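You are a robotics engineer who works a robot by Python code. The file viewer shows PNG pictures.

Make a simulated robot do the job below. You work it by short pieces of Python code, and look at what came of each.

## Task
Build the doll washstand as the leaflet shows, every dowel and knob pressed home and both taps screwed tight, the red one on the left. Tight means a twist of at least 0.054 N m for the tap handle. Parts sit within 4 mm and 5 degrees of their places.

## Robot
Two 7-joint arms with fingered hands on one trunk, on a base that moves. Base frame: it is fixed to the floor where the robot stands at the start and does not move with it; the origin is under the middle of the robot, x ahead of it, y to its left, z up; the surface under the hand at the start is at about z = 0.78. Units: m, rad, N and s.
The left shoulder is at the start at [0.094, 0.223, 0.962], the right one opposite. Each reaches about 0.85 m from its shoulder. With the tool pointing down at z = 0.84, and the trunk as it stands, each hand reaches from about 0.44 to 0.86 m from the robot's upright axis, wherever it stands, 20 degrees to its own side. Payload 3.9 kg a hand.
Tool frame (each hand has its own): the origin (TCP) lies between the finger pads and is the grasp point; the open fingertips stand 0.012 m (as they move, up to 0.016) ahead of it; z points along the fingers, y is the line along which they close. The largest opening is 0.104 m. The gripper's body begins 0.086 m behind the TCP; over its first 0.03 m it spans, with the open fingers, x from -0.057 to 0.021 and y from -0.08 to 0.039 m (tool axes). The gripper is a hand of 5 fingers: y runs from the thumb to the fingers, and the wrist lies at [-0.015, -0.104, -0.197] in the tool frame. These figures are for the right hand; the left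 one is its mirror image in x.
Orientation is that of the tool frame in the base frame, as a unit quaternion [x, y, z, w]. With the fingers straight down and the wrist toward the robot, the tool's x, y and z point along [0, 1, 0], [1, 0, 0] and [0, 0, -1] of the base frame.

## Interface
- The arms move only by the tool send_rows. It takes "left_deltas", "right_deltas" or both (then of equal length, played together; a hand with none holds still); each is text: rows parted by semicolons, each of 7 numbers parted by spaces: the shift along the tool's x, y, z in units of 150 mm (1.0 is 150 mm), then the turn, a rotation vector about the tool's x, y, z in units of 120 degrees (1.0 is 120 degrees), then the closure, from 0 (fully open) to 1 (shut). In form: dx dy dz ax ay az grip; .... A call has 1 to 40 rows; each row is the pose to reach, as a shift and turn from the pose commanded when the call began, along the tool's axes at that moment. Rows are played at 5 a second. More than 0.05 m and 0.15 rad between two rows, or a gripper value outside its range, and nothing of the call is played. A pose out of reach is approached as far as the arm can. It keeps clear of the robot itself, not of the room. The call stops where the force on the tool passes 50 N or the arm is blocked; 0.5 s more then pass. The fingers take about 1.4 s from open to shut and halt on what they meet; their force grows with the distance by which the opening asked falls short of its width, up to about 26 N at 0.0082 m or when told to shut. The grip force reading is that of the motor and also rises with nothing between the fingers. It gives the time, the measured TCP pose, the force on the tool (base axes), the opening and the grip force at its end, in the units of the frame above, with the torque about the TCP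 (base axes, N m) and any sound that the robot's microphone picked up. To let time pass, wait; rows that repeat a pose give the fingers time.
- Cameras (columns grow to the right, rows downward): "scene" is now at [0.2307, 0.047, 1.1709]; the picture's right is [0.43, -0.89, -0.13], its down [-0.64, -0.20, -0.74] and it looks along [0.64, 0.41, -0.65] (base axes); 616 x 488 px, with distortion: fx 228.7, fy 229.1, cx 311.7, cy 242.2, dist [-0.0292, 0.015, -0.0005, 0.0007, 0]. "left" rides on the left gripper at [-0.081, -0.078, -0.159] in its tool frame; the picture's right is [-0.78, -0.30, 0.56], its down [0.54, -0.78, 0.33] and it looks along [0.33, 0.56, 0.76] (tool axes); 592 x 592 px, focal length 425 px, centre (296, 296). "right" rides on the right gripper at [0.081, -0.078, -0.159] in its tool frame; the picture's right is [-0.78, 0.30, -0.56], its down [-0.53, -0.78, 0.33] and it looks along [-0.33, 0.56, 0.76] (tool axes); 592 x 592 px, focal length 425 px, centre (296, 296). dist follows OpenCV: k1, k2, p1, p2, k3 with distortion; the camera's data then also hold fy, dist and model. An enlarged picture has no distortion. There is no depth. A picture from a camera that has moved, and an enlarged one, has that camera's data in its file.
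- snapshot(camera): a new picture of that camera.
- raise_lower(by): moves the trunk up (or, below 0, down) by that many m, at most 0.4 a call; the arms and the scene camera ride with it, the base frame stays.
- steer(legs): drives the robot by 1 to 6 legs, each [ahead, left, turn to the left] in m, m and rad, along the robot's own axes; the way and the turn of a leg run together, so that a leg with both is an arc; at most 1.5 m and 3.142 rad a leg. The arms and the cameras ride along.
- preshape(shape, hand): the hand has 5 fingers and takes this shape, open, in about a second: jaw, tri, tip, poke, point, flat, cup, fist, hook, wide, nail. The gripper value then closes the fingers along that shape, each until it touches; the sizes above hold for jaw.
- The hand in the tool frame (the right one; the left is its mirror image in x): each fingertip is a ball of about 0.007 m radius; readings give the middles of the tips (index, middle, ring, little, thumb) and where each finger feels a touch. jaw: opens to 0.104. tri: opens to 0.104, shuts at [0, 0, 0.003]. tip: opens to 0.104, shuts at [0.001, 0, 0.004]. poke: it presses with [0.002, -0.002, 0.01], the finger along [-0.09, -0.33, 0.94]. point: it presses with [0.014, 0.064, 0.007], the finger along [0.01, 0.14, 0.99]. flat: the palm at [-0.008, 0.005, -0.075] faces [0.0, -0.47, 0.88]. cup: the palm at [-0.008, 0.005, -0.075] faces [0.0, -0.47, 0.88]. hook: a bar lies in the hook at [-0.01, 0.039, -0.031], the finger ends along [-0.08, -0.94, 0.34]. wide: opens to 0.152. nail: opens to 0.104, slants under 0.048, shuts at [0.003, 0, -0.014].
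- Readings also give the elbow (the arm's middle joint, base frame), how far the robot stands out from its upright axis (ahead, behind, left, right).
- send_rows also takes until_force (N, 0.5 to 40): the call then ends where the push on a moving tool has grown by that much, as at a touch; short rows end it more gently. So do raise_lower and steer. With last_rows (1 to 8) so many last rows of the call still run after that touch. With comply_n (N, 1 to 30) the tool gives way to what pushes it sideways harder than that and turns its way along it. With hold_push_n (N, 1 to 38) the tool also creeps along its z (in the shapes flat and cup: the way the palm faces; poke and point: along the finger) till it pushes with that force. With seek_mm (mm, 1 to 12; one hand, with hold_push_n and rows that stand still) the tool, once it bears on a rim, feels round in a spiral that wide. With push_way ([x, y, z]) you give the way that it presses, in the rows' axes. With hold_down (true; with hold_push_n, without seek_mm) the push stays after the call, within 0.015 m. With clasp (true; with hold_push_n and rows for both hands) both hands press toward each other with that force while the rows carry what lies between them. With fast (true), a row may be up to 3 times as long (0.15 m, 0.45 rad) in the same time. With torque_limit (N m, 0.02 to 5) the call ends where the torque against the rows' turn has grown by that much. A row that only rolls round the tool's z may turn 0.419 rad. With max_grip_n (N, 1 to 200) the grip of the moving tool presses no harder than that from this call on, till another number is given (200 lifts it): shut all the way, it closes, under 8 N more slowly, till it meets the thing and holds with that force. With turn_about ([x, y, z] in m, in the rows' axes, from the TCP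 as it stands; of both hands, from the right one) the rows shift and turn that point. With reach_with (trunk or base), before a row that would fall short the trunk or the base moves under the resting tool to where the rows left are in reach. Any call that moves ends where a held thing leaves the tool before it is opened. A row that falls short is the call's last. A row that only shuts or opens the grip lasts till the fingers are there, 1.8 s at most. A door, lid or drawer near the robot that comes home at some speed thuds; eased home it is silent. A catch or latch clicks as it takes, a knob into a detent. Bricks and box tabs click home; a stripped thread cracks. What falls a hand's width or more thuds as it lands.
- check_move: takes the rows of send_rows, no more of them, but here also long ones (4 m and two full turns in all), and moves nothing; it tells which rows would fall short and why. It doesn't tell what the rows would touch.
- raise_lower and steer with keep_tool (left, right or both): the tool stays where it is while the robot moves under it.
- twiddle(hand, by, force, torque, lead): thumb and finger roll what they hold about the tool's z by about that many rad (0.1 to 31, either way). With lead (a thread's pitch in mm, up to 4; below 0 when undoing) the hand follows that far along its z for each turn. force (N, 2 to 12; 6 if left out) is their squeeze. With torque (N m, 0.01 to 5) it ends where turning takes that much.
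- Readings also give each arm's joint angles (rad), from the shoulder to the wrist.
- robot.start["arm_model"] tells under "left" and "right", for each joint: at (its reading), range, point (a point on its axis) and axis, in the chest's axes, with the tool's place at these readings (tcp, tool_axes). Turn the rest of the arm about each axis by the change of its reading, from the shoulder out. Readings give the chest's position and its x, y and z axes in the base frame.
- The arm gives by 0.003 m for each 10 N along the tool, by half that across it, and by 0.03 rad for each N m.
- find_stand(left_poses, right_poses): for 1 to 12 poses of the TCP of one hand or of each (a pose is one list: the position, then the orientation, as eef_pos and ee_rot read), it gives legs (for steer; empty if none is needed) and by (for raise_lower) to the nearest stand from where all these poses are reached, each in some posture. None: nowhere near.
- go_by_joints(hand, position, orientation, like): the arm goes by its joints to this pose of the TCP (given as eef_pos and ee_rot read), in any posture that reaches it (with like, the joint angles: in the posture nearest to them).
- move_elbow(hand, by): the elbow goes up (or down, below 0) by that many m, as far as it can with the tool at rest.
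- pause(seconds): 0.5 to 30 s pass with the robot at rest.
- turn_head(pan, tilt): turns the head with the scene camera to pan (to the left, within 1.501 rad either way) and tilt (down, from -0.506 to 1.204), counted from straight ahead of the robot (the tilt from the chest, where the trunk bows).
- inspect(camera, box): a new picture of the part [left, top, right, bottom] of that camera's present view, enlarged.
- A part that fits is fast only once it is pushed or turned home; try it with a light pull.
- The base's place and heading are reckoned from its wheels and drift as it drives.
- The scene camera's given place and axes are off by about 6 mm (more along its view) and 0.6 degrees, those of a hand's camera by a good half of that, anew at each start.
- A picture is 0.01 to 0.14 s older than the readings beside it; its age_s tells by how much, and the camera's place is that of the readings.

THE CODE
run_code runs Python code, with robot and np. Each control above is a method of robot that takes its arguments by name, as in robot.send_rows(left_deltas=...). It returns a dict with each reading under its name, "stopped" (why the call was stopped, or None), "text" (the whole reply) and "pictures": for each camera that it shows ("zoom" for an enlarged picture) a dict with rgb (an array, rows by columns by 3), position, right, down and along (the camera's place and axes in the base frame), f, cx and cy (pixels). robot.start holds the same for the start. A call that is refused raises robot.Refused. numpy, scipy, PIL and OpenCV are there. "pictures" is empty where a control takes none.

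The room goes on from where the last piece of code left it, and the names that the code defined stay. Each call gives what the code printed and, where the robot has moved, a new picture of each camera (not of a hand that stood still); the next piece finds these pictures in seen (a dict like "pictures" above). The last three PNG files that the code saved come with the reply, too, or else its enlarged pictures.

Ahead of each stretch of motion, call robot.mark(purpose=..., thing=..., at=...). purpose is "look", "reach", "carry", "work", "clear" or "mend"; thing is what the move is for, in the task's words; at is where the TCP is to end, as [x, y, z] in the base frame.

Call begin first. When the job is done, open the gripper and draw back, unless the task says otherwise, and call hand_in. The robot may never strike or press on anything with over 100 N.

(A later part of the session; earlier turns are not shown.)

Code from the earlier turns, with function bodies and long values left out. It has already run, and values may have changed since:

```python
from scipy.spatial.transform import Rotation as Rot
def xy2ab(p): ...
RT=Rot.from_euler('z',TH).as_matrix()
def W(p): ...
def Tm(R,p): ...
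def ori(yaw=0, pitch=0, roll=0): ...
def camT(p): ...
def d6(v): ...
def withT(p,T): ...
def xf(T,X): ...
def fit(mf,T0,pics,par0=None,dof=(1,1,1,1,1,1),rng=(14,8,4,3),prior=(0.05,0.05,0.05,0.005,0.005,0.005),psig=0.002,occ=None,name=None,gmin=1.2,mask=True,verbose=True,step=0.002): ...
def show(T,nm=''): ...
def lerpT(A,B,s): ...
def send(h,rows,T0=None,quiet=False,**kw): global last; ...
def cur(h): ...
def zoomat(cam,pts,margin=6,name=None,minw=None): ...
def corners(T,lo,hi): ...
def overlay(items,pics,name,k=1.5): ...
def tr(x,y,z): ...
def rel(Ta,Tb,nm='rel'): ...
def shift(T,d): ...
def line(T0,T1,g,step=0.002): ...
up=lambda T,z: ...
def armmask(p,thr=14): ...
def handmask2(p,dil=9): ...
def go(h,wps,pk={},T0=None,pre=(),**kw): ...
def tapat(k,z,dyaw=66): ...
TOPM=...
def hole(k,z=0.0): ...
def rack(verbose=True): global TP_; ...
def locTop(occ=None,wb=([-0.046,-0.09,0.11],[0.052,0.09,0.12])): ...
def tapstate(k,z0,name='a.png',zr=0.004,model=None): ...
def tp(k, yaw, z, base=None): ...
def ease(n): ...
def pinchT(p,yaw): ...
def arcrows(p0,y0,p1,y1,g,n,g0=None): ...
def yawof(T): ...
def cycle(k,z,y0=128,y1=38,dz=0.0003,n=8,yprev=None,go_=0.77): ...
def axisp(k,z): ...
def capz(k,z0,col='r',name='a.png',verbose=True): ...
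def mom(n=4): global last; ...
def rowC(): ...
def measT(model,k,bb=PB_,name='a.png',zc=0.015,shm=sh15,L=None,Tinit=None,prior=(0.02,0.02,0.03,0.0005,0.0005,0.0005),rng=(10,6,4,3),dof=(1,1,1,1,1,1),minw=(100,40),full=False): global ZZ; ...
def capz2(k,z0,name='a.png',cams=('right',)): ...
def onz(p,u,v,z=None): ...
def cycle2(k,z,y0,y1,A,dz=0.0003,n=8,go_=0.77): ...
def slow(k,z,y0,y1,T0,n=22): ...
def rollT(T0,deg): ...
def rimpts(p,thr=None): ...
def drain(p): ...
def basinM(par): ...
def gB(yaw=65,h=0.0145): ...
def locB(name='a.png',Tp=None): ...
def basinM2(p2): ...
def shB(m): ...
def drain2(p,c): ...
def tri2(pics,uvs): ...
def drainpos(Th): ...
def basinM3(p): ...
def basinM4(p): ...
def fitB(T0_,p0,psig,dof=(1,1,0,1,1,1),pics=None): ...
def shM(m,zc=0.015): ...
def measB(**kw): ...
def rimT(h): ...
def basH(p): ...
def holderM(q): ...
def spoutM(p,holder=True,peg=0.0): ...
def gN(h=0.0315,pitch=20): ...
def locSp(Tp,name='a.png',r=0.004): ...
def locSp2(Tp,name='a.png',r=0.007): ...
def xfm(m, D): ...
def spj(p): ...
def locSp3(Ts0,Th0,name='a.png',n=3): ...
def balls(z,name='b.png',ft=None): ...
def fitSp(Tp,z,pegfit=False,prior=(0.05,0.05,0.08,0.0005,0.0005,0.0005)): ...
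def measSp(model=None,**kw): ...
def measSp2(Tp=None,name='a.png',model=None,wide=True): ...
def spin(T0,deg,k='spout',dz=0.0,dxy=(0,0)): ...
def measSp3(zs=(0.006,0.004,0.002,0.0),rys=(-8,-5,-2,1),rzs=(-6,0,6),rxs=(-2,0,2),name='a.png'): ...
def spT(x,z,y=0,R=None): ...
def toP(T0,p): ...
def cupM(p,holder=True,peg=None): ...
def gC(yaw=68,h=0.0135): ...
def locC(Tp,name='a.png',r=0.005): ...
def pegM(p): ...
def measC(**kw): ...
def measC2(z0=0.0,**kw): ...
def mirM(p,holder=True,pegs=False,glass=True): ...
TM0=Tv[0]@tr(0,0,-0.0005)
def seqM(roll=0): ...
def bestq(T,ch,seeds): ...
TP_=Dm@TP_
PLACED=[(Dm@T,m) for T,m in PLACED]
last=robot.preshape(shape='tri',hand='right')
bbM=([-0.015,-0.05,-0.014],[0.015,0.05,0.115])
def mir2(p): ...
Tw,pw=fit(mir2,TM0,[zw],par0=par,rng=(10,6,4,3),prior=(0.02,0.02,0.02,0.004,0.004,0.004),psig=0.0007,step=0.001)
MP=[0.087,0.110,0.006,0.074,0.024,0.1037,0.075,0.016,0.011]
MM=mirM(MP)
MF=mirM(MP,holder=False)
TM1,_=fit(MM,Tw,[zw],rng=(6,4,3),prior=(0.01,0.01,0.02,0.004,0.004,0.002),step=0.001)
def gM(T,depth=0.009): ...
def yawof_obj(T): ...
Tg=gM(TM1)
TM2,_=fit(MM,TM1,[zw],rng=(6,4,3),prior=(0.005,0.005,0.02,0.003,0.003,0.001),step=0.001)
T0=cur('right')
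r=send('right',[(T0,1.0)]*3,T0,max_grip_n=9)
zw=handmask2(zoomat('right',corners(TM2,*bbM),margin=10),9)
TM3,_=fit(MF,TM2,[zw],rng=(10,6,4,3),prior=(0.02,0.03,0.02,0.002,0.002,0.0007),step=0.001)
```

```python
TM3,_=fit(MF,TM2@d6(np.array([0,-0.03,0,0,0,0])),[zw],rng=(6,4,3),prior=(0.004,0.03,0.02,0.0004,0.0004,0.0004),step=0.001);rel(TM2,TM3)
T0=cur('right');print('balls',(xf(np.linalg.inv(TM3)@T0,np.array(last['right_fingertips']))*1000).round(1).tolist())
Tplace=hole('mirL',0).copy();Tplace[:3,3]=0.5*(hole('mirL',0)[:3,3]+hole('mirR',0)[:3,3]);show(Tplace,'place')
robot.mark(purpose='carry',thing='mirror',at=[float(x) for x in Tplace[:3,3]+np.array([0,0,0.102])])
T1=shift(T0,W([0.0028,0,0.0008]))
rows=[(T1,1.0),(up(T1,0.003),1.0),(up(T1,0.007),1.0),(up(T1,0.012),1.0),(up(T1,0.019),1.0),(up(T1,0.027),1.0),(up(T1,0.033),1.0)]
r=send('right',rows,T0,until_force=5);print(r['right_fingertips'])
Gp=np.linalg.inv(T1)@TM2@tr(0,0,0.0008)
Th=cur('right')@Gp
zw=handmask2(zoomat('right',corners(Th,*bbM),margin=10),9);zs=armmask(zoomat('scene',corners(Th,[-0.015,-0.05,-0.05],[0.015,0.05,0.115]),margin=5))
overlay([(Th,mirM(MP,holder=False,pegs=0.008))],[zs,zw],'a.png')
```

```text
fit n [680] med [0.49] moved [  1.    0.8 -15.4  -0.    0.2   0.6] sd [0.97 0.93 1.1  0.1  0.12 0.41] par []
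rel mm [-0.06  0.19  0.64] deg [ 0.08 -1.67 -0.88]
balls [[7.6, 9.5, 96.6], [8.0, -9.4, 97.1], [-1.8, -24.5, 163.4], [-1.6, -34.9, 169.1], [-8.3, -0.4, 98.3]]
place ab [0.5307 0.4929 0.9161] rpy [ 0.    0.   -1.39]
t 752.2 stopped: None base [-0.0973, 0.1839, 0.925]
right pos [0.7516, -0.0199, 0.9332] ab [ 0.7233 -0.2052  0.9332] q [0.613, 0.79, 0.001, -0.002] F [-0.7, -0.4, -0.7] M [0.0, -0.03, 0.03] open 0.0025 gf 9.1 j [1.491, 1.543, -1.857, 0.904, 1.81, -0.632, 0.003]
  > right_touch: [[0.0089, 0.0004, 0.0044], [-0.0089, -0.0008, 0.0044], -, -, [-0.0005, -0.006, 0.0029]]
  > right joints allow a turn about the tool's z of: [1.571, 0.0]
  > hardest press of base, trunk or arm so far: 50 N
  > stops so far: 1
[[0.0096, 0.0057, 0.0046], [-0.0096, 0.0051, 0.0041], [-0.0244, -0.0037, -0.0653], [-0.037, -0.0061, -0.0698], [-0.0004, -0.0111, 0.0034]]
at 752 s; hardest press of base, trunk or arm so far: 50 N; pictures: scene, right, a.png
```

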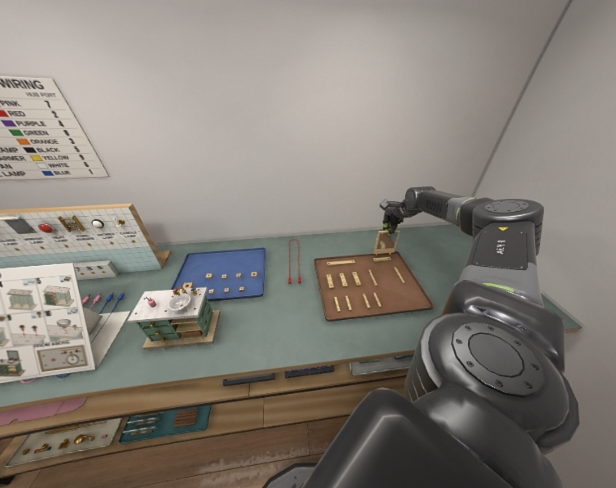

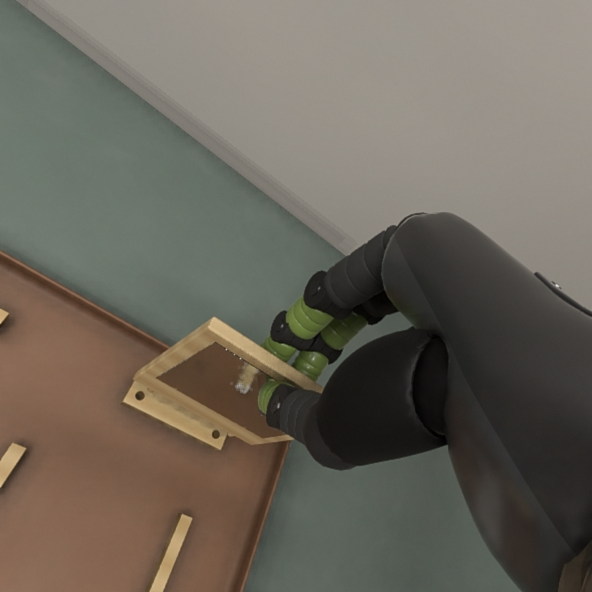

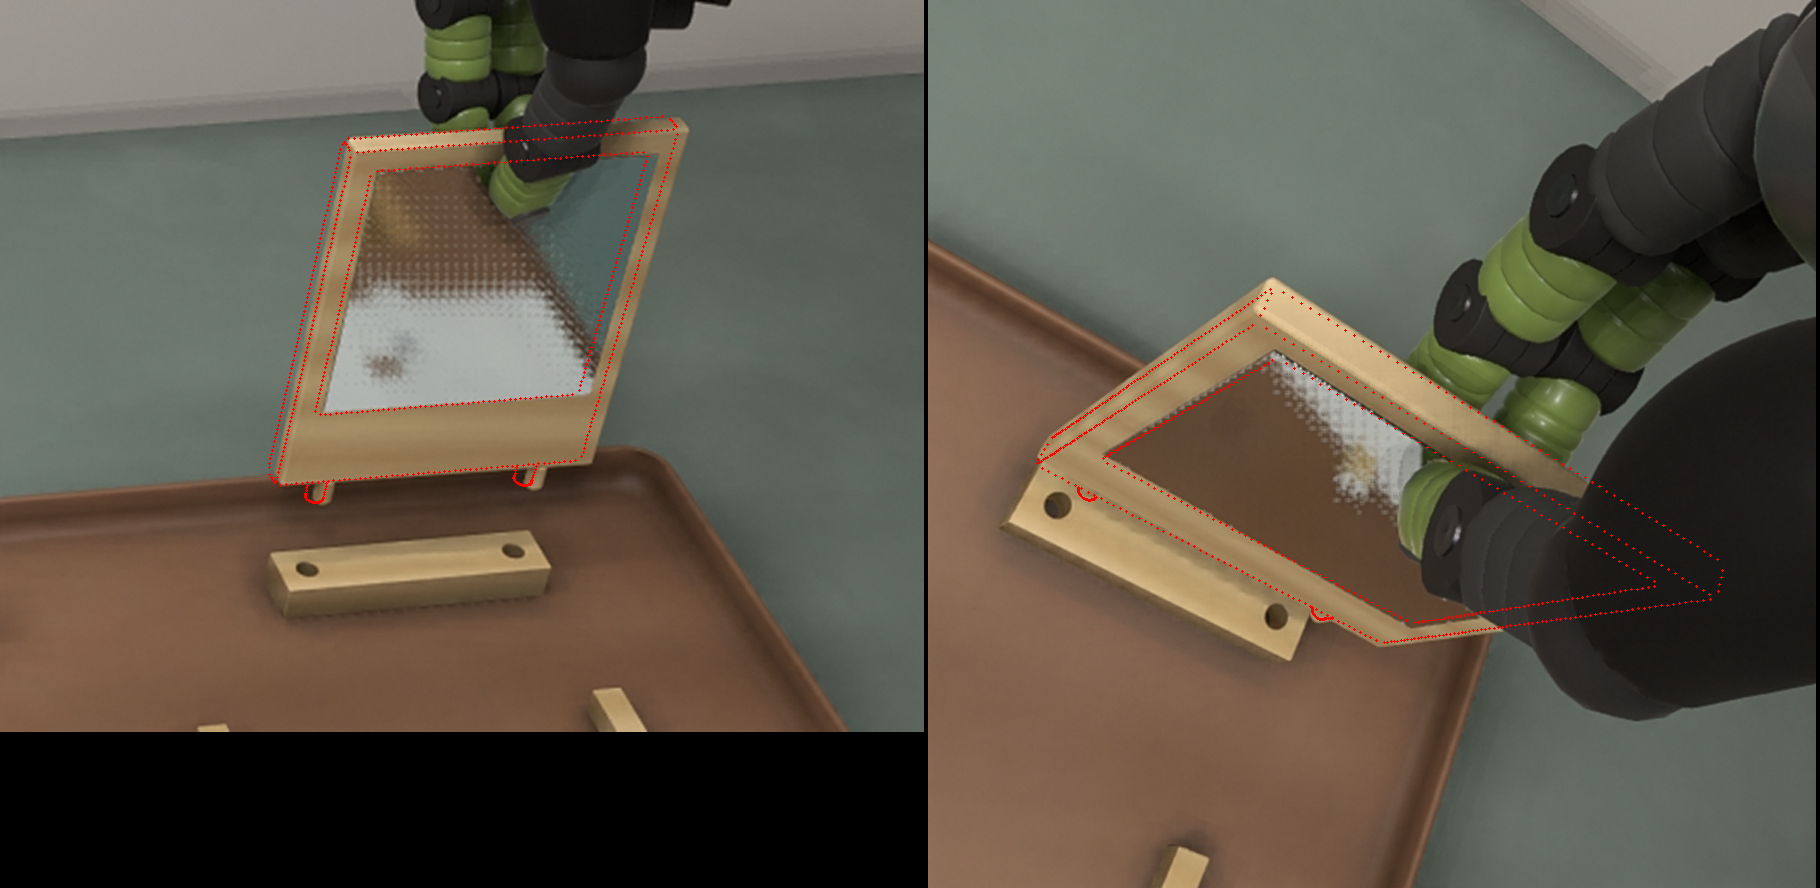

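```python
Tw,_=fit(MF,Th,[zw],rng=(12,8,4,3),prior=(0.02,0.03,0.02,0.002,0.002,0.0007),step=0.001);rel(Th,Tw,'hand cam')
def mirP(p):
    L,rr,yl,yr,xo=p
    m=mirM(MP,holder=False);pp=np.array([(rr,-L),(rr,0)])
    m['lathes']=[dict(prof=pp,rings=[0],sil=[0],org=np.array([xo,y,0])) for y in (yl,yr)];m['occ']=[dict(prof=pp,org=np.array([xo,y,0])) for y in (yl,yr)];return m
Ts,_=fit(MF,Tw,[zs],rng=(12,8,4,3),prior=(0.004,0.004,0.004,0.003,0.003,0.001),step=0.001);rel(Tw,Ts,'scene')
z2=zoomat('scene',corners(Ts,[-0.004,-0.045,-0.012],[0.004,0.045,0.03]),margin=3)
Ts2,pp=fit(mirP,Ts,[z2],par0=[0.009,0.0024,0.03,-0.03,0],psig=0.001,rng=(12,8,4,3),prior=(0.002,0.002,0.002,0.001,0.001,0.0003),step=0.0005,gmin=0.8)
z3=handmask2(zoomat('right',corners(Tw,[-0.004,-0.045,-0.012],[0.004,0.045,0.01]),margin=5),9)
overlay([(Ts2,mirP(pp))],[z2],'a.png',k=2);overlay([(Tw,mirP(pp))],[z3,zw],'b.png',k=1.5)
```

```text
fit n [692] med [0.48] moved [ -5.8  -2.6 -26.1  -0.2   0.5   1.1] sd [1.02 0.79 1.08 0.09 0.1  0.35] par []
hand cam mm [-0.22  0.49  1.12] deg [-0.33 -0.15 -1.5 ]
fit n [521] med [0.29] moved [-1.3  4.3  1.9 -1.3 -2.8 -0.5] sd [1.24 1.61 2.22 0.78 0.46 0.7 ] par []
scene mm [-1.3  -2.78 -0.46] deg [-0.07  0.24  0.11]
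fit n [1202] med [0.34] moved [ 20.2  30.7  22.3 -10.1   5.9   8.4] sd [1.   1.6  1.35 0.52 0.29 0.45] par [  8.14   2.4   29.84 -30.1    0.18]
at 752 s; hardest press of base, trunk or arm so far: 50 N; pictures: a.png, b.png
```

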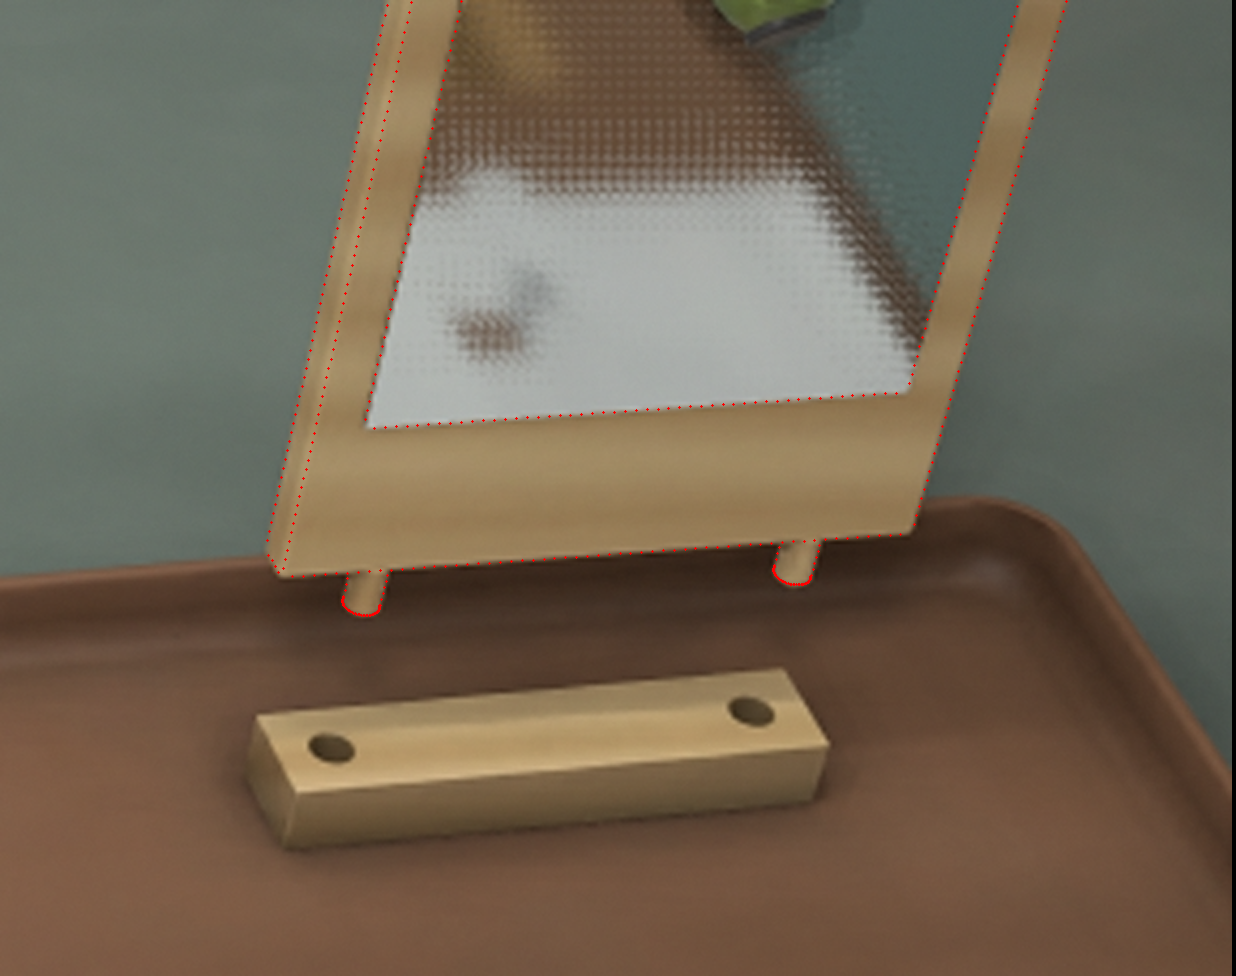

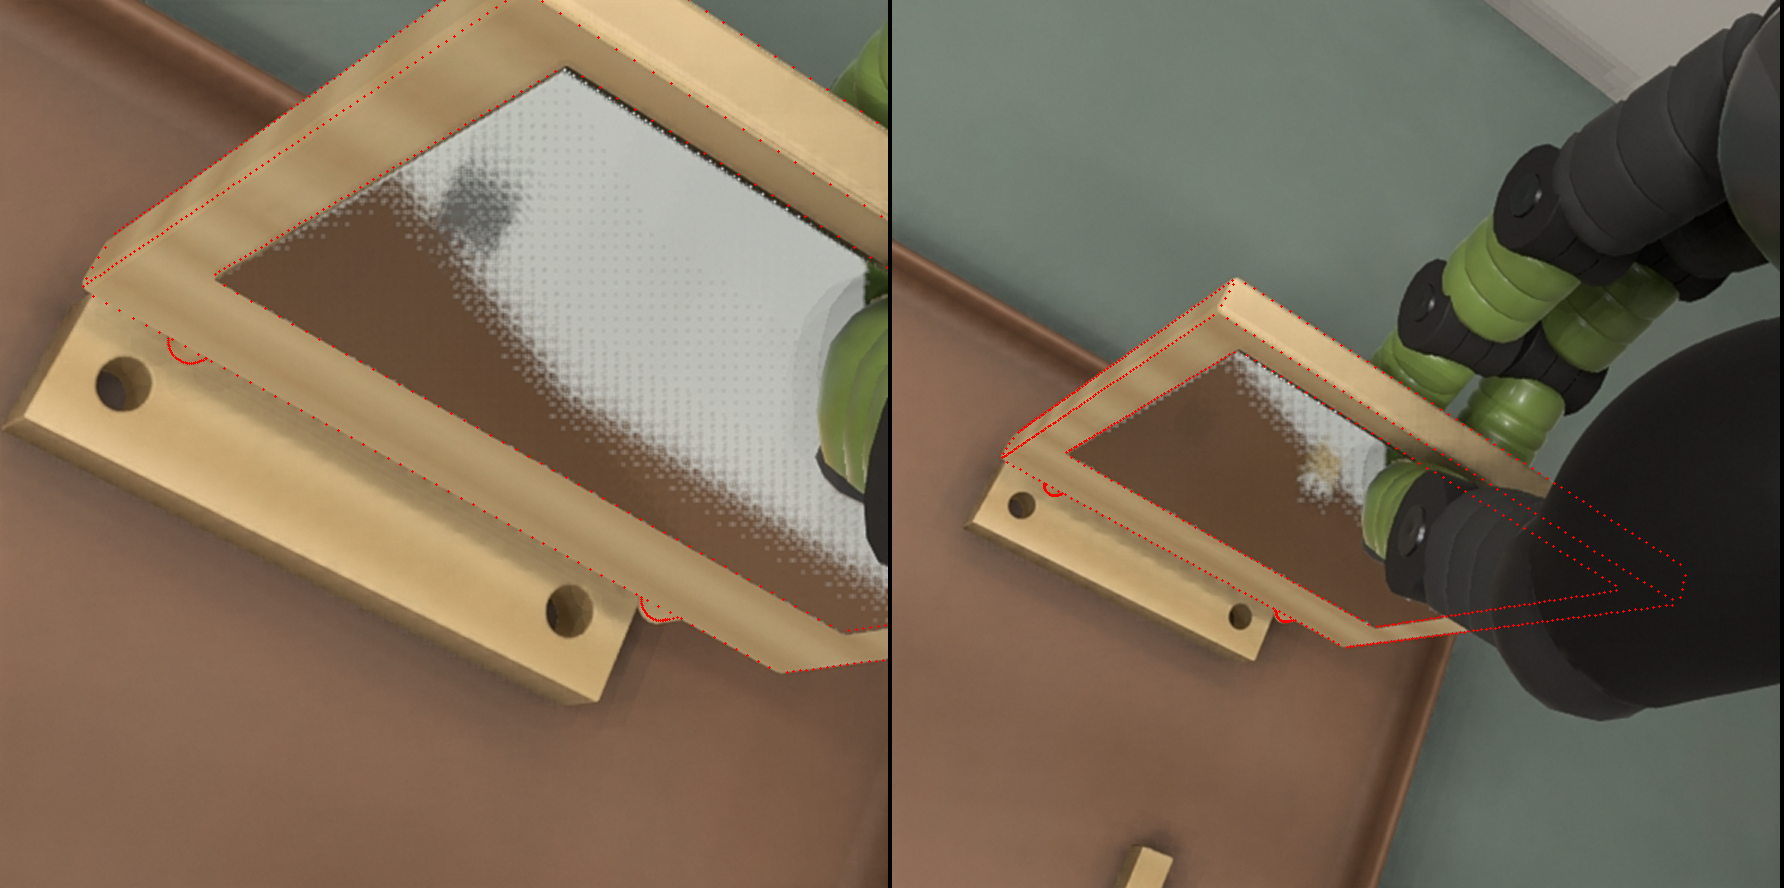

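```python
MPG=mirM(MP,holder=False,pegs=0.008)
T0=cur('right');Gp=np.linalg.inv(T0)@Tw
def mplace():
    T=hole('mirL',0).copy();T[:3,3]=0.5*(hole('mirL',0)[:3,3]+hole('mirR',0)[:3,3]);return T
Thov=mplace()@tr(0.005,0,0.008+0.018)@np.linalg.inv(Gp);print(xy2ab(Thov[:3,3]),yawof(Thov))
def wp(ab): T=Thov.copy();T[:3,3]=W(ab);return T
r=go('right',[(wp([0.705,-0.16,0.985]),1.0,0.025),(wp([0.60,0.18,1.06]),1.0),(wp([0.548,0.40,1.06]),1.0,0.03),(Thov,1.0,0.015)],pk=dict(v=0.04,blend=0.04,acc=0.008,vend=0.005));print(r['right_fingertips'])
Th=cur('right')@Gp
zw=handmask2(zoomat('right',np.r_[corners(Th,*bbM),corners(TP_,[-0.046,-0.09,0.11],[0.052,0.09,0.12])],margin=10),9);zs=armmask(zoomat('scene',np.r_[corners(Th,*bbM),corners(TP_,[-0.046,-0.09,0.11],[0.052,0.09,0.12])],margin=5))
overlay([(Th,MPG),(TP_,TOPM)],[zs,zw],'a.png')
```

```text
[0.5388 0.4926 1.043 ] -0.101190109504365
elbow z 1.21 1.22 1.22 1.22 1.22 1.23 1.23 1.24 1.24 1.25 1.25 1.25 1.24 1.24 1.24 1.24 | least margin 0.42 j6
t 759.1 stopped: None base [-0.0973, 0.1839, 0.925]
right pos [0.399, 0.6076, 1.0397] ab [0.5369 0.49   1.0397] q [0.613, 0.79, 0.0, 0.002] F [-0.1, -0.2, -1.2] M [0.0, -0.01, -0.02] open 0.0021 gf 9.0 j [1.632, 0.307, -1.635, 1.159, 0.986, -1.525, 1.55]
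  > right_touch: [[0.0094, 0.001, 0.0037], [-0.0088, 0.0003, 0.0038], -, -, [0.0008, -0.0044, 0.0026]]
  > right joints allow a turn about the tool's z of: [0.698, -2.094]
  > hardest press of base, trunk or arm so far: 50 N
  > stops so far: 1
   rows 29 err mm [-0.5 -0.6 -3.6] mrad [-6. -5. -2.]
elbow [0.3991 0.1752 1.2448]
[[0.0096, 0.0057, 0.0046], [-0.0096, 0.0051, 0.0041], [-0.0244, -0.0037, -0.0653], [-0.037, -0.0061, -0.0698], [0.0007, -0.0104, 0.0027]]
at 759 s; hardest press of base, trunk or arm so far: 50 N; pictures: scene, right, left, a.png
```

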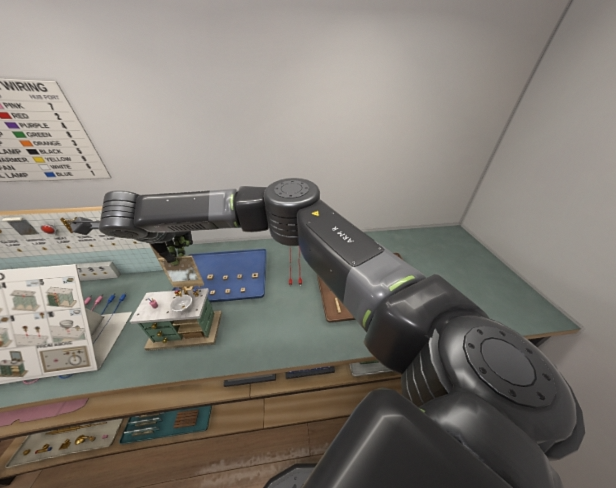

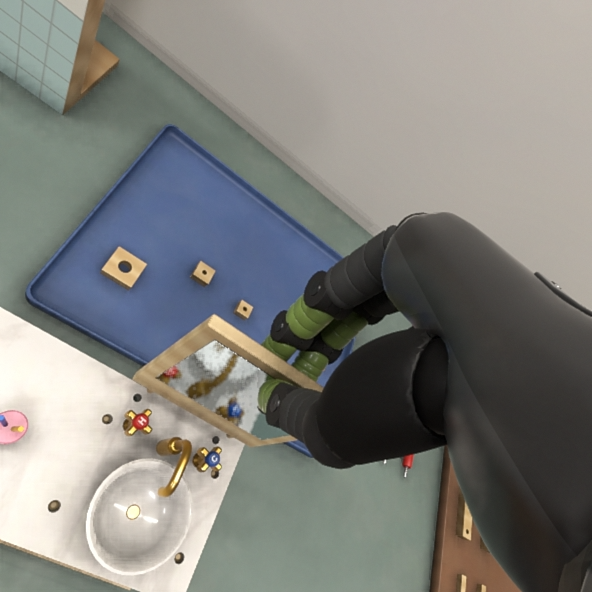

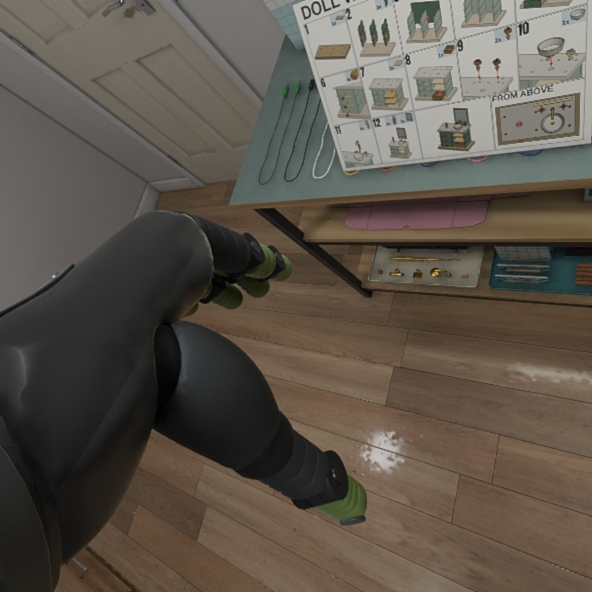

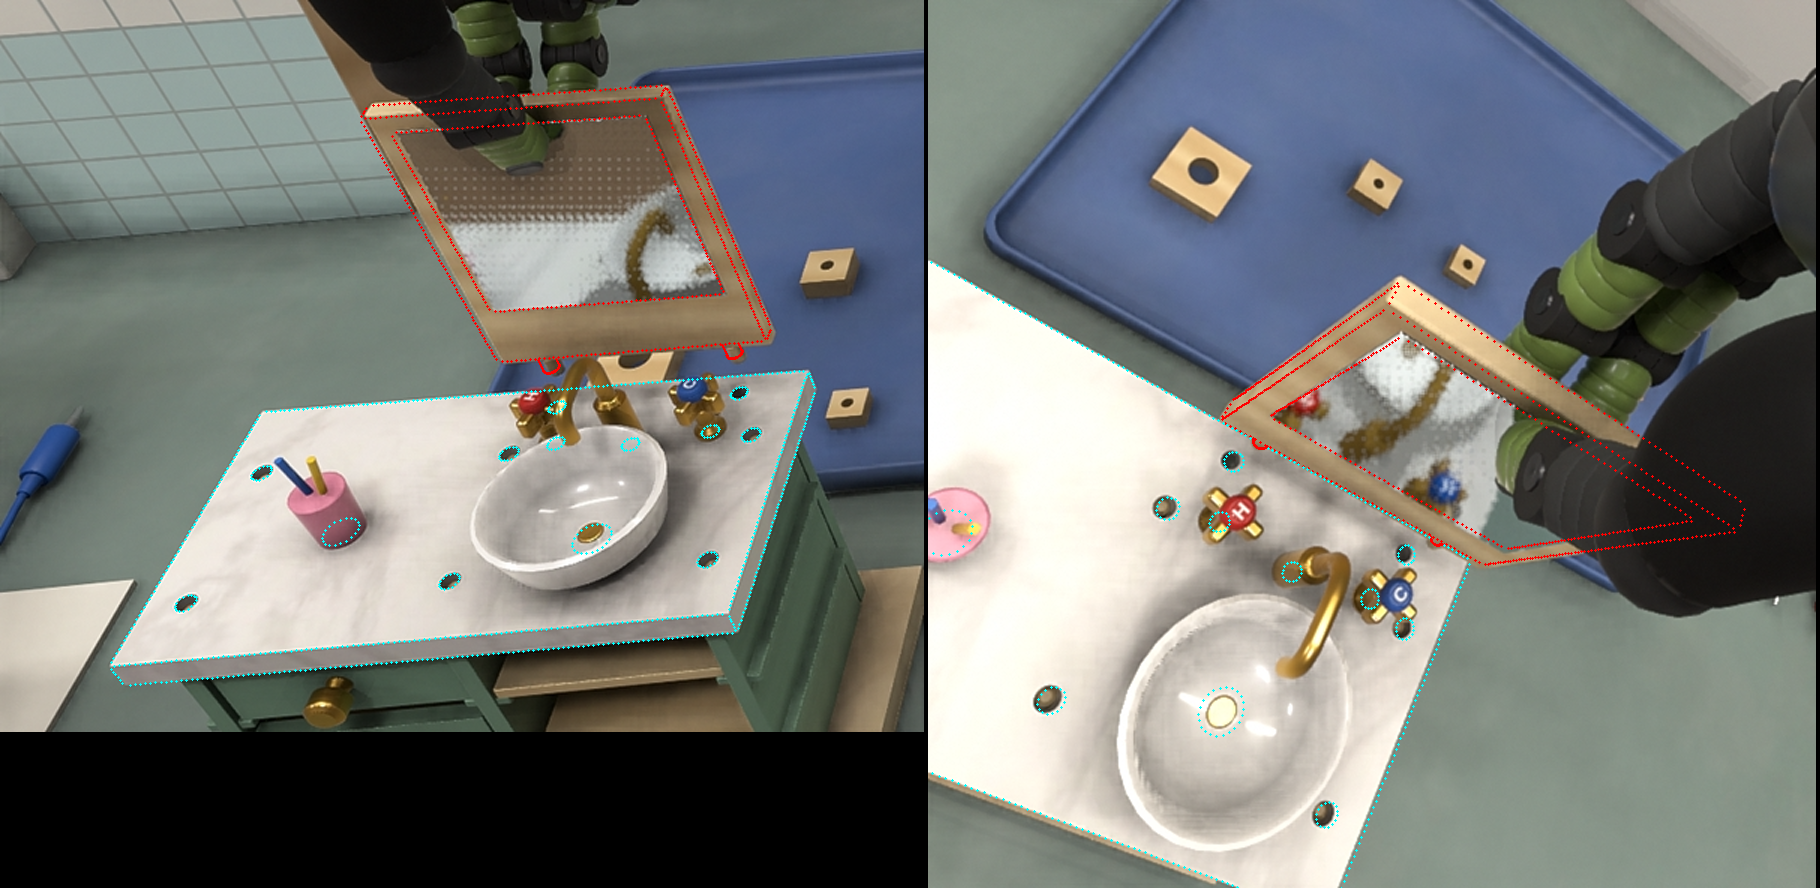

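```python
import io,contextlib
def measM(Tinit=None,name='a.png',prior=(0.02,0.03,0.02,0.0015,0.0015,0.001),rng=(10,6,4,3),model=None,dorack=True):
    global Gp
    model=model or MPG;Tc=cur('right');Th=Tc@Gp if Tinit is None else Tinit
    oc=PLACED+[(Th,model)]
    zw,C,zs,Cs=locTop(occ=oc)
    if Tinit is None: Th=C@Th
    z1=handmask2(zoomat('right',corners(np.linalg.inv(C)@Th,[-0.006,-0.047,-0.012],[0.006,0.047,0.112]),margin=6),11);z1=withT(z1,C@camT(z1))
    z2=zoomat('scene',corners(np.linalg.inv(Cs)@Th,[-0.006,-0.047,-0.012],[0.006,0.047,0.112]),margin=3);z2=handmask2(withT(z2,Cs@camT(z2)),9)
    oc2=PLACED+[(TP_,TOPM)]
    T,_=fit(model,Th,[z1,z2],rng=rng,prior=prior,step=0.001,occ=oc2)
    Tw,_=fit(model,T,[z1],rng=(4,3),prior=(0.005,0.005,0.005,0.001,0.001,0.0004),step=0.001,occ=oc2,verbose=False)
    Ts,_=fit(model,T,[z2],rng=(4,3),prior=(0.005,0.005,0.005,0.001,0.001,0.0004),step=0.001,occ=oc2,verbose=False)
    for nm,X in(('both',T),('hand',Tw),('scene',Ts)):
        D=np.linalg.inv(mplace())@X;tp_=xf(D,np.array([[0,0.03,-0.008],[0,-0.03,-0.008]]))-np.array([[0,0.03,0],[0,-0.03,0]])
        print(nm,'tips L,R mm',(tp_*1000).round(2).tolist(),'rpy',np.degrees(Rot.from_matrix(D[:3,:3]).as_rotvec()).round(2))
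    rel(Th,T,'slip');overlay([(T,model),(TP_,TOPM)],[z1,z2],name,k=1.5)
    return Tc,C,T
Tc,C,Th=measM();Gp=np.linalg.inv(C@Tc)@Th
```

```text
base mm [0.44 0.09 0.  ] deg [0.   0.   0.04]
top on base mm [-0.28 -0.34  0.  ] deg [ 0.    0.   -0.16]
fit n [309] med [0.15] moved [ 0.9  4.  -1.3 -0.2 -0.8 -0.2] sd [1.81 3.52 0.76 0.4  0.19 0.16] par []
fit n [437] med [0.06] moved [ 0.5 -1.2  0.3 -0.4 -0.4  0.6] sd [0.92 1.12 0.75 0.35 0.29 0.33] par []
fit n [754, 915] med [0.55, 0.46] moved [ -4.1  15.2 -14.5  -0.7  -0.4  -0.9] sd [0.43 0.42 0.46 0.03 0.03 0.05] par []
both tips L,R mm [[4.64, -2.5, 13.58], [3.98, -2.49, 14.2]] rpy [-0.59  0.32 -0.63]
hand tips L,R mm [[4.52, -1.9, 14.33], [3.8, -1.9, 14.74]] rpy [-0.39  0.12 -0.69]
scene tips L,R mm [[3.02, -3.67, 14.84], [2.06, -3.66, 15.63]] rpy [-0.75  0.53 -0.92]
slip mm [-0.69 -0.4  -0.89] deg [-0.24  0.87 -0.83]
at 759 s; hardest press of base, trunk or arm so far: 50 N; pictures: a.png
```

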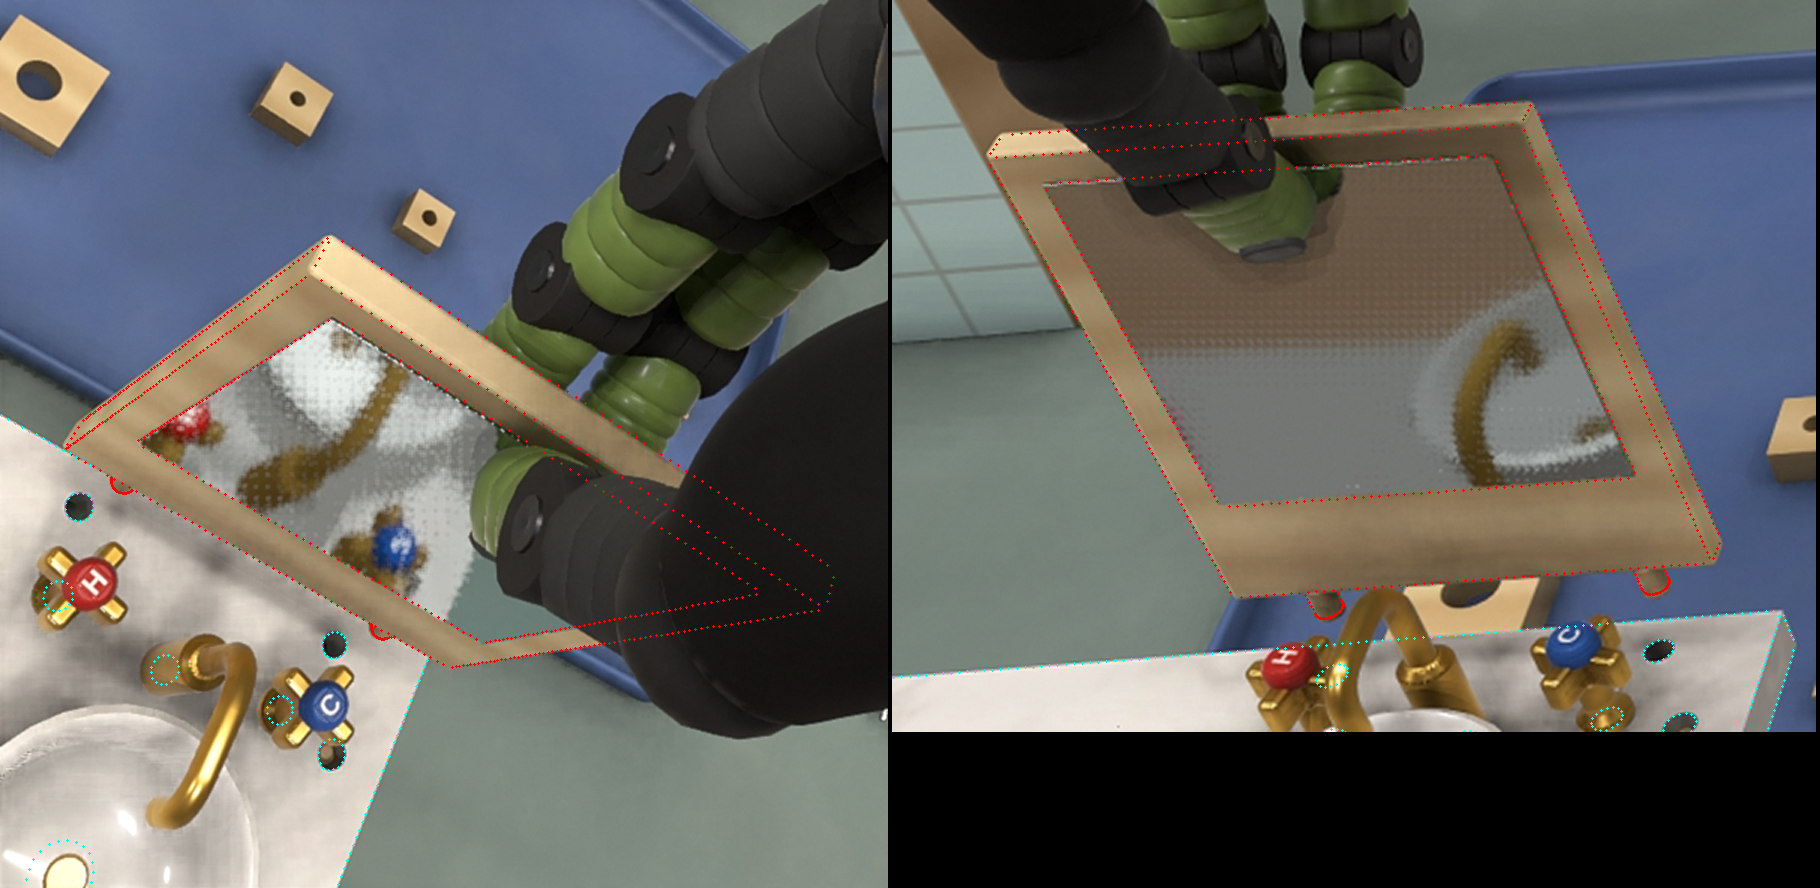

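```python
T0=C@Tc
Tt=mplace()@tr(0.0003,-0.0003,0.008+0.003)
# correct yaw and roll only (the tilt about the long edge is soft in the pinch)
D=np.linalg.inv(mplace())@Th;rv=Rot.from_matrix(D[:3,:3]).as_rotvec()
Tt=Tt@tr(0,0,-0.008)@d6(np.array([0,rv[1],0,0,0,0]))@tr(0,0,0.008)
T1=Tt@np.linalg.inv(Gp);rel(T0,T1,'move (tool axes)')
Tmid=lerpT(T0,T1,0.75);Tmid[2,3]=T0[2,3]+0.5*(T1[2,3]-T0[2,3])
rows=line(T0,Tmid,1.0,0.0025)+line(Tmid,T1,1.0,0.002)
r=send('right',rows,T0,until_force=3);print(r['right_fingertips'])
Tc,C,Th=measM();Gp=np.linalg.inv(C@Tc)@Th
```

```text
move (tool axes) mm [ 1.24 -4.07 10.85] deg [-0.02  0.6  -0.62]
t 760.7 stopped: None base [-0.0973, 0.1839, 0.925]
right pos [0.3937, 0.6085, 1.029] ab [0.532  0.4922 1.029 ] q [0.611, 0.792, 0.0, -0.003] F [-0.5, -0.7, 0.3] M [-0.02, -0.01, -0.02] open 0.0025 gf 8.9 j [1.614, 0.314, -1.632, 1.182, 0.977, -1.515, 1.567]
  > right_touch: [[0.0087, 0.0009, 0.004], [-0.0078, -0.0001, 0.0045], -, -, [-0.0008, -0.0051, 0.0025]]
  > right joints allow a turn about the tool's z of: [0.873, -2.094]
  > hardest press of base, trunk or arm so far: 50 N
  > stops so far: 1
[[0.0096, 0.0057, 0.0046], [-0.0077, 0.0045, 0.0046], [-0.0244, -0.0037, -0.0653], [-0.037, -0.0061, -0.0698], [-0.0001, -0.0111, 0.0019]]
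base mm [0.3  0.23 0.  ] deg [0.   0.   0.05]
top on base mm [-0.32 -0.26  0.  ] deg [ 0.    0.   -0.16]
fit n [243] med [0.05] moved [ 0.5 -0.2 -1.5  0.6 -1.2 -0.4] sd [1.56 1.82 0.66 0.21 0.17 0.16] par []
fit n [400] med [0.05] moved [ 0.4 -1.5  0.3 -0.2 -0.3  0.5] sd [0.95 1.2  0.81 0.35 0.3  0.34] par []
fit n [724, 821] med [0.5, 0.32] moved [ 7.9 16.5 11.5 -2.   0.9  0.7] sd [0.4  0.37 0.47 0.03 0.03 0.04] par []
both tips L,R mm [[-4.39, 0.18, 4.17], [-3.84, 0.18, 3.78]] rpy [0.36 1.91 0.53]
hand tips L,R mm [[-4.41, 0.48, 4.31], [-3.93, 0.48, 3.79]] rpy [0.48 1.86 0.47]
scene tips L,R mm [[-4.53, 0.07, 4.29], [-4.0, 0.07, 3.93]] rpy [0.34 1.96 0.51]
slip mm [-1.97  0.9   0.74] deg [0.46 0.94 0.66]
at 761 s; hardest press of base, trunk or arm so far: 50 N; pictures: scene, right, a.png
```

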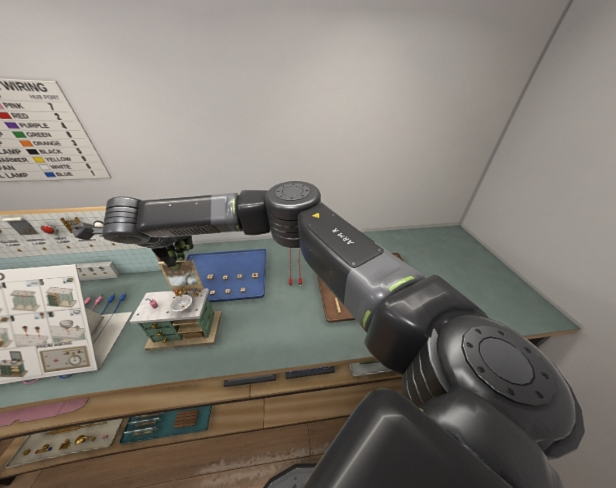

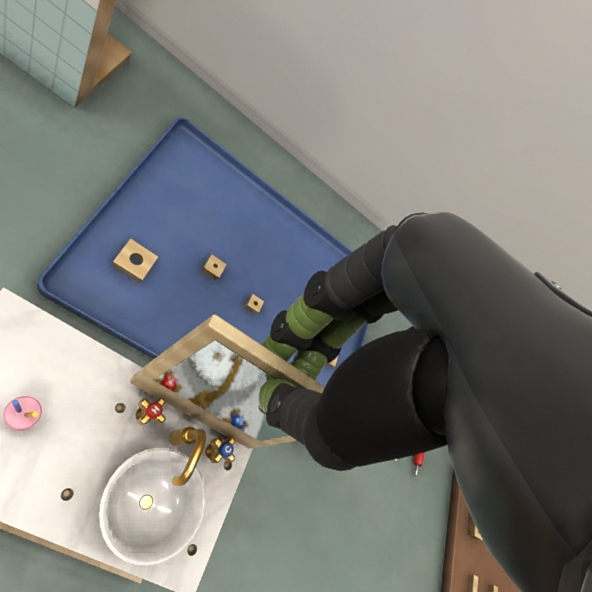

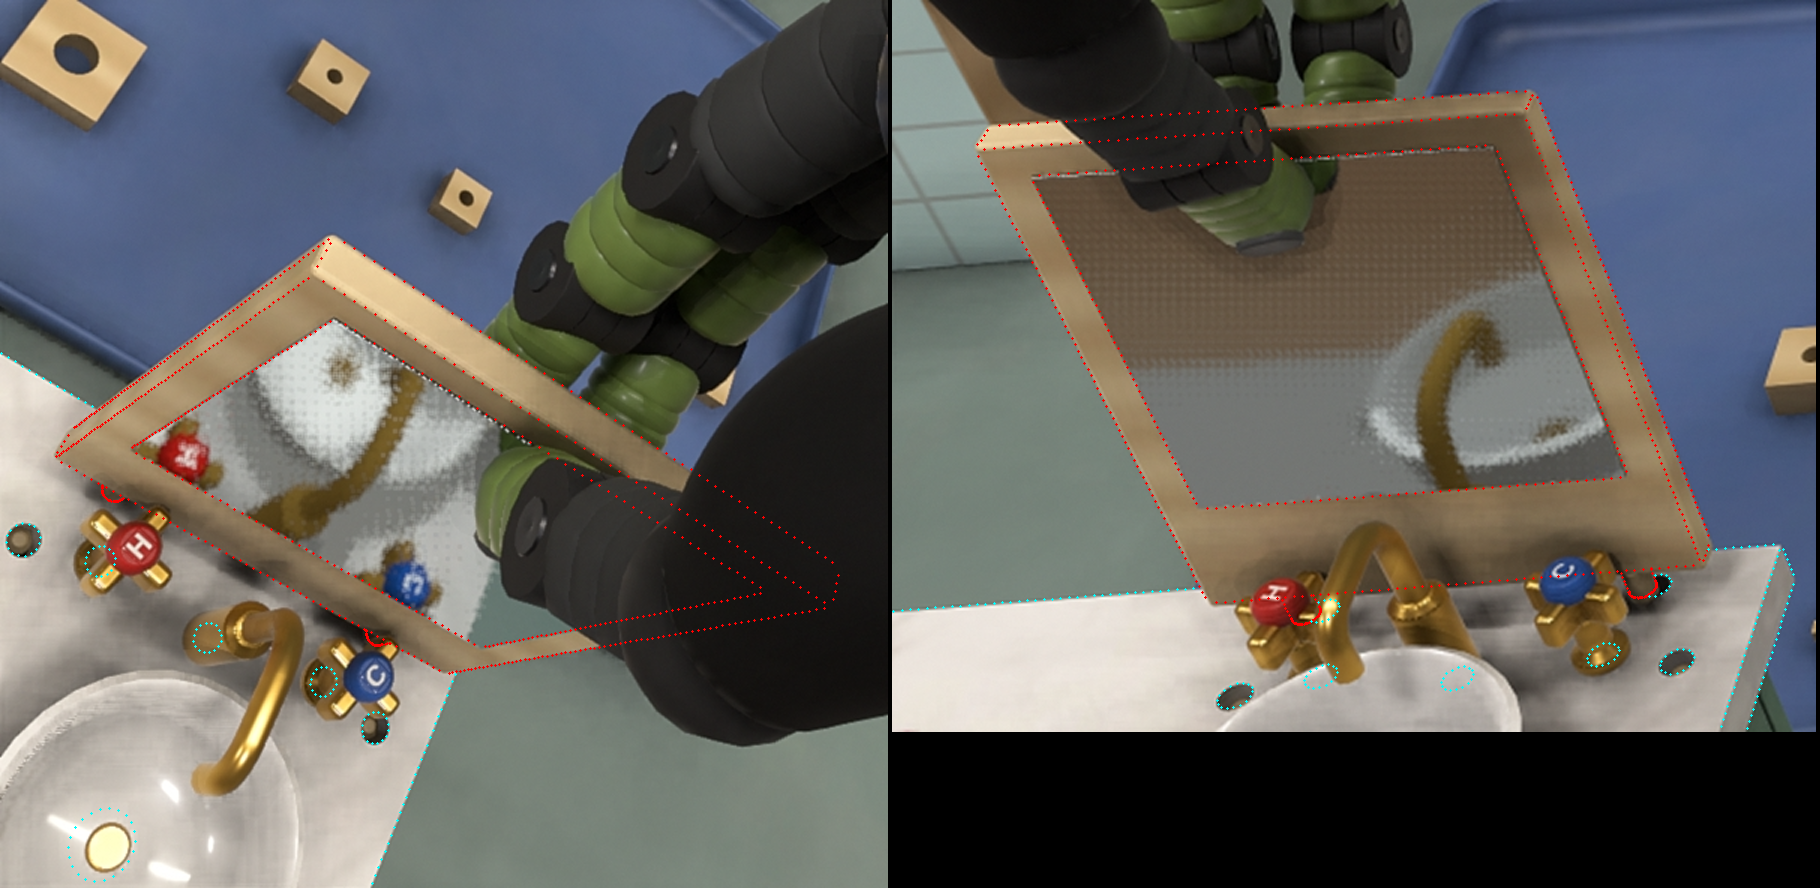

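```python
def mtips(Th): 
    D=np.linalg.inv(mplace())@Th;return xf(D,np.array([[0,0.03,-0.008],[0,-0.03,-0.008]]))-np.array([[0,0.03,0],[0,-0.03,0]])
def mshift(T,v): 
    T=T.copy();T[:3,3]+=mplace()[:3,:3]@np.array(v);return T
T0=C@Tc;e=mtips(Th).mean(0)
T1=mshift(T0,[-e[0],-e[1],0.0015-e[2]])
r=send('right',[(lerpT(T0,T1,s),1.0) for s in(0.2,0.5,0.8,1,1)],T0,until_force=3);print(r['right_fingertips'])
Tc,C,Th=measM();Gp=np.linalg.inv(C@Tc)@Th
```

```text
t 761.9 stopped: None base [-0.0973, 0.184, 0.925]
right pos [0.3984, 0.6088, 1.028] ab [0.5366 0.4913 1.028 ] q [0.611, 0.792, 0.0, -0.003] F [0.3, 1.1, 2.3] M [0.02, 0.0, -0.03] open 0.0028 gf 9.0 j [1.609, 0.314, -1.632, 1.162, 0.974, -1.503, 1.553]
  > right_touch: [[0.0091, 0.0012, 0.0041], [-0.0078, -0.0006, 0.003], -, -, [-0.0002, -0.0057, 0.0036]]
  > right joints allow a turn about the tool's z of: [0.698, -2.094]
  > hardest press of base, trunk or arm so far: 50 N
  > stops so far: 1
[[0.0096, 0.0057, 0.0046], [-0.0077, 0.0045, 0.0046], [-0.0244, -0.0037, -0.0653], [-0.037, -0.0061, -0.0698], [0.0008, -0.011, 0.0024]]
base mm [0.33 0.28 0.  ] deg [0.   0.   0.05]
top on base mm [-0.31 -0.22  0.  ] deg [ 0.    0.   -0.16]
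fit n [242] med [0.19] moved [13.8 -0.3  2.3  0.1  1.6  3.3] sd [2.76 1.92 1.09 0.22 0.26 0.19] par []
fit n [392] med [0.06] moved [ 0.3 -1.1  0.5 -0.3 -0.4  0.6] sd [0.99 1.3  0.81 0.35 0.32 0.35] par []
fit n [615, 806] med [0.91, 0.61] moved [17.3 24.9 12.5 -2.   1.6  0.2] sd [0.54 0.56 0.76 0.05 0.04 0.06] par []
both tips L,R mm [[-1.09, 0.94, 1.15], [-0.02, 0.95, 0.47]] rpy [0.62 3.42 1.05]
hand tips L,R mm [[0.79, -0.7, -4.37], [1.68, -0.69, -4.85]] rpy [0.43 3.84 0.86]
scene tips L,R mm [[-3.74, -0.74, 3.14], [-3.33, -0.73, 2.87]] rpy [0.25 4.27 0.4 ]
slip mm [-1.96  1.62  0.2 ] deg [1.   1.42 0.73]
at 762 s; hardest press of base, trunk or arm so far: 50 N; pictures: scene, right, a.png
```

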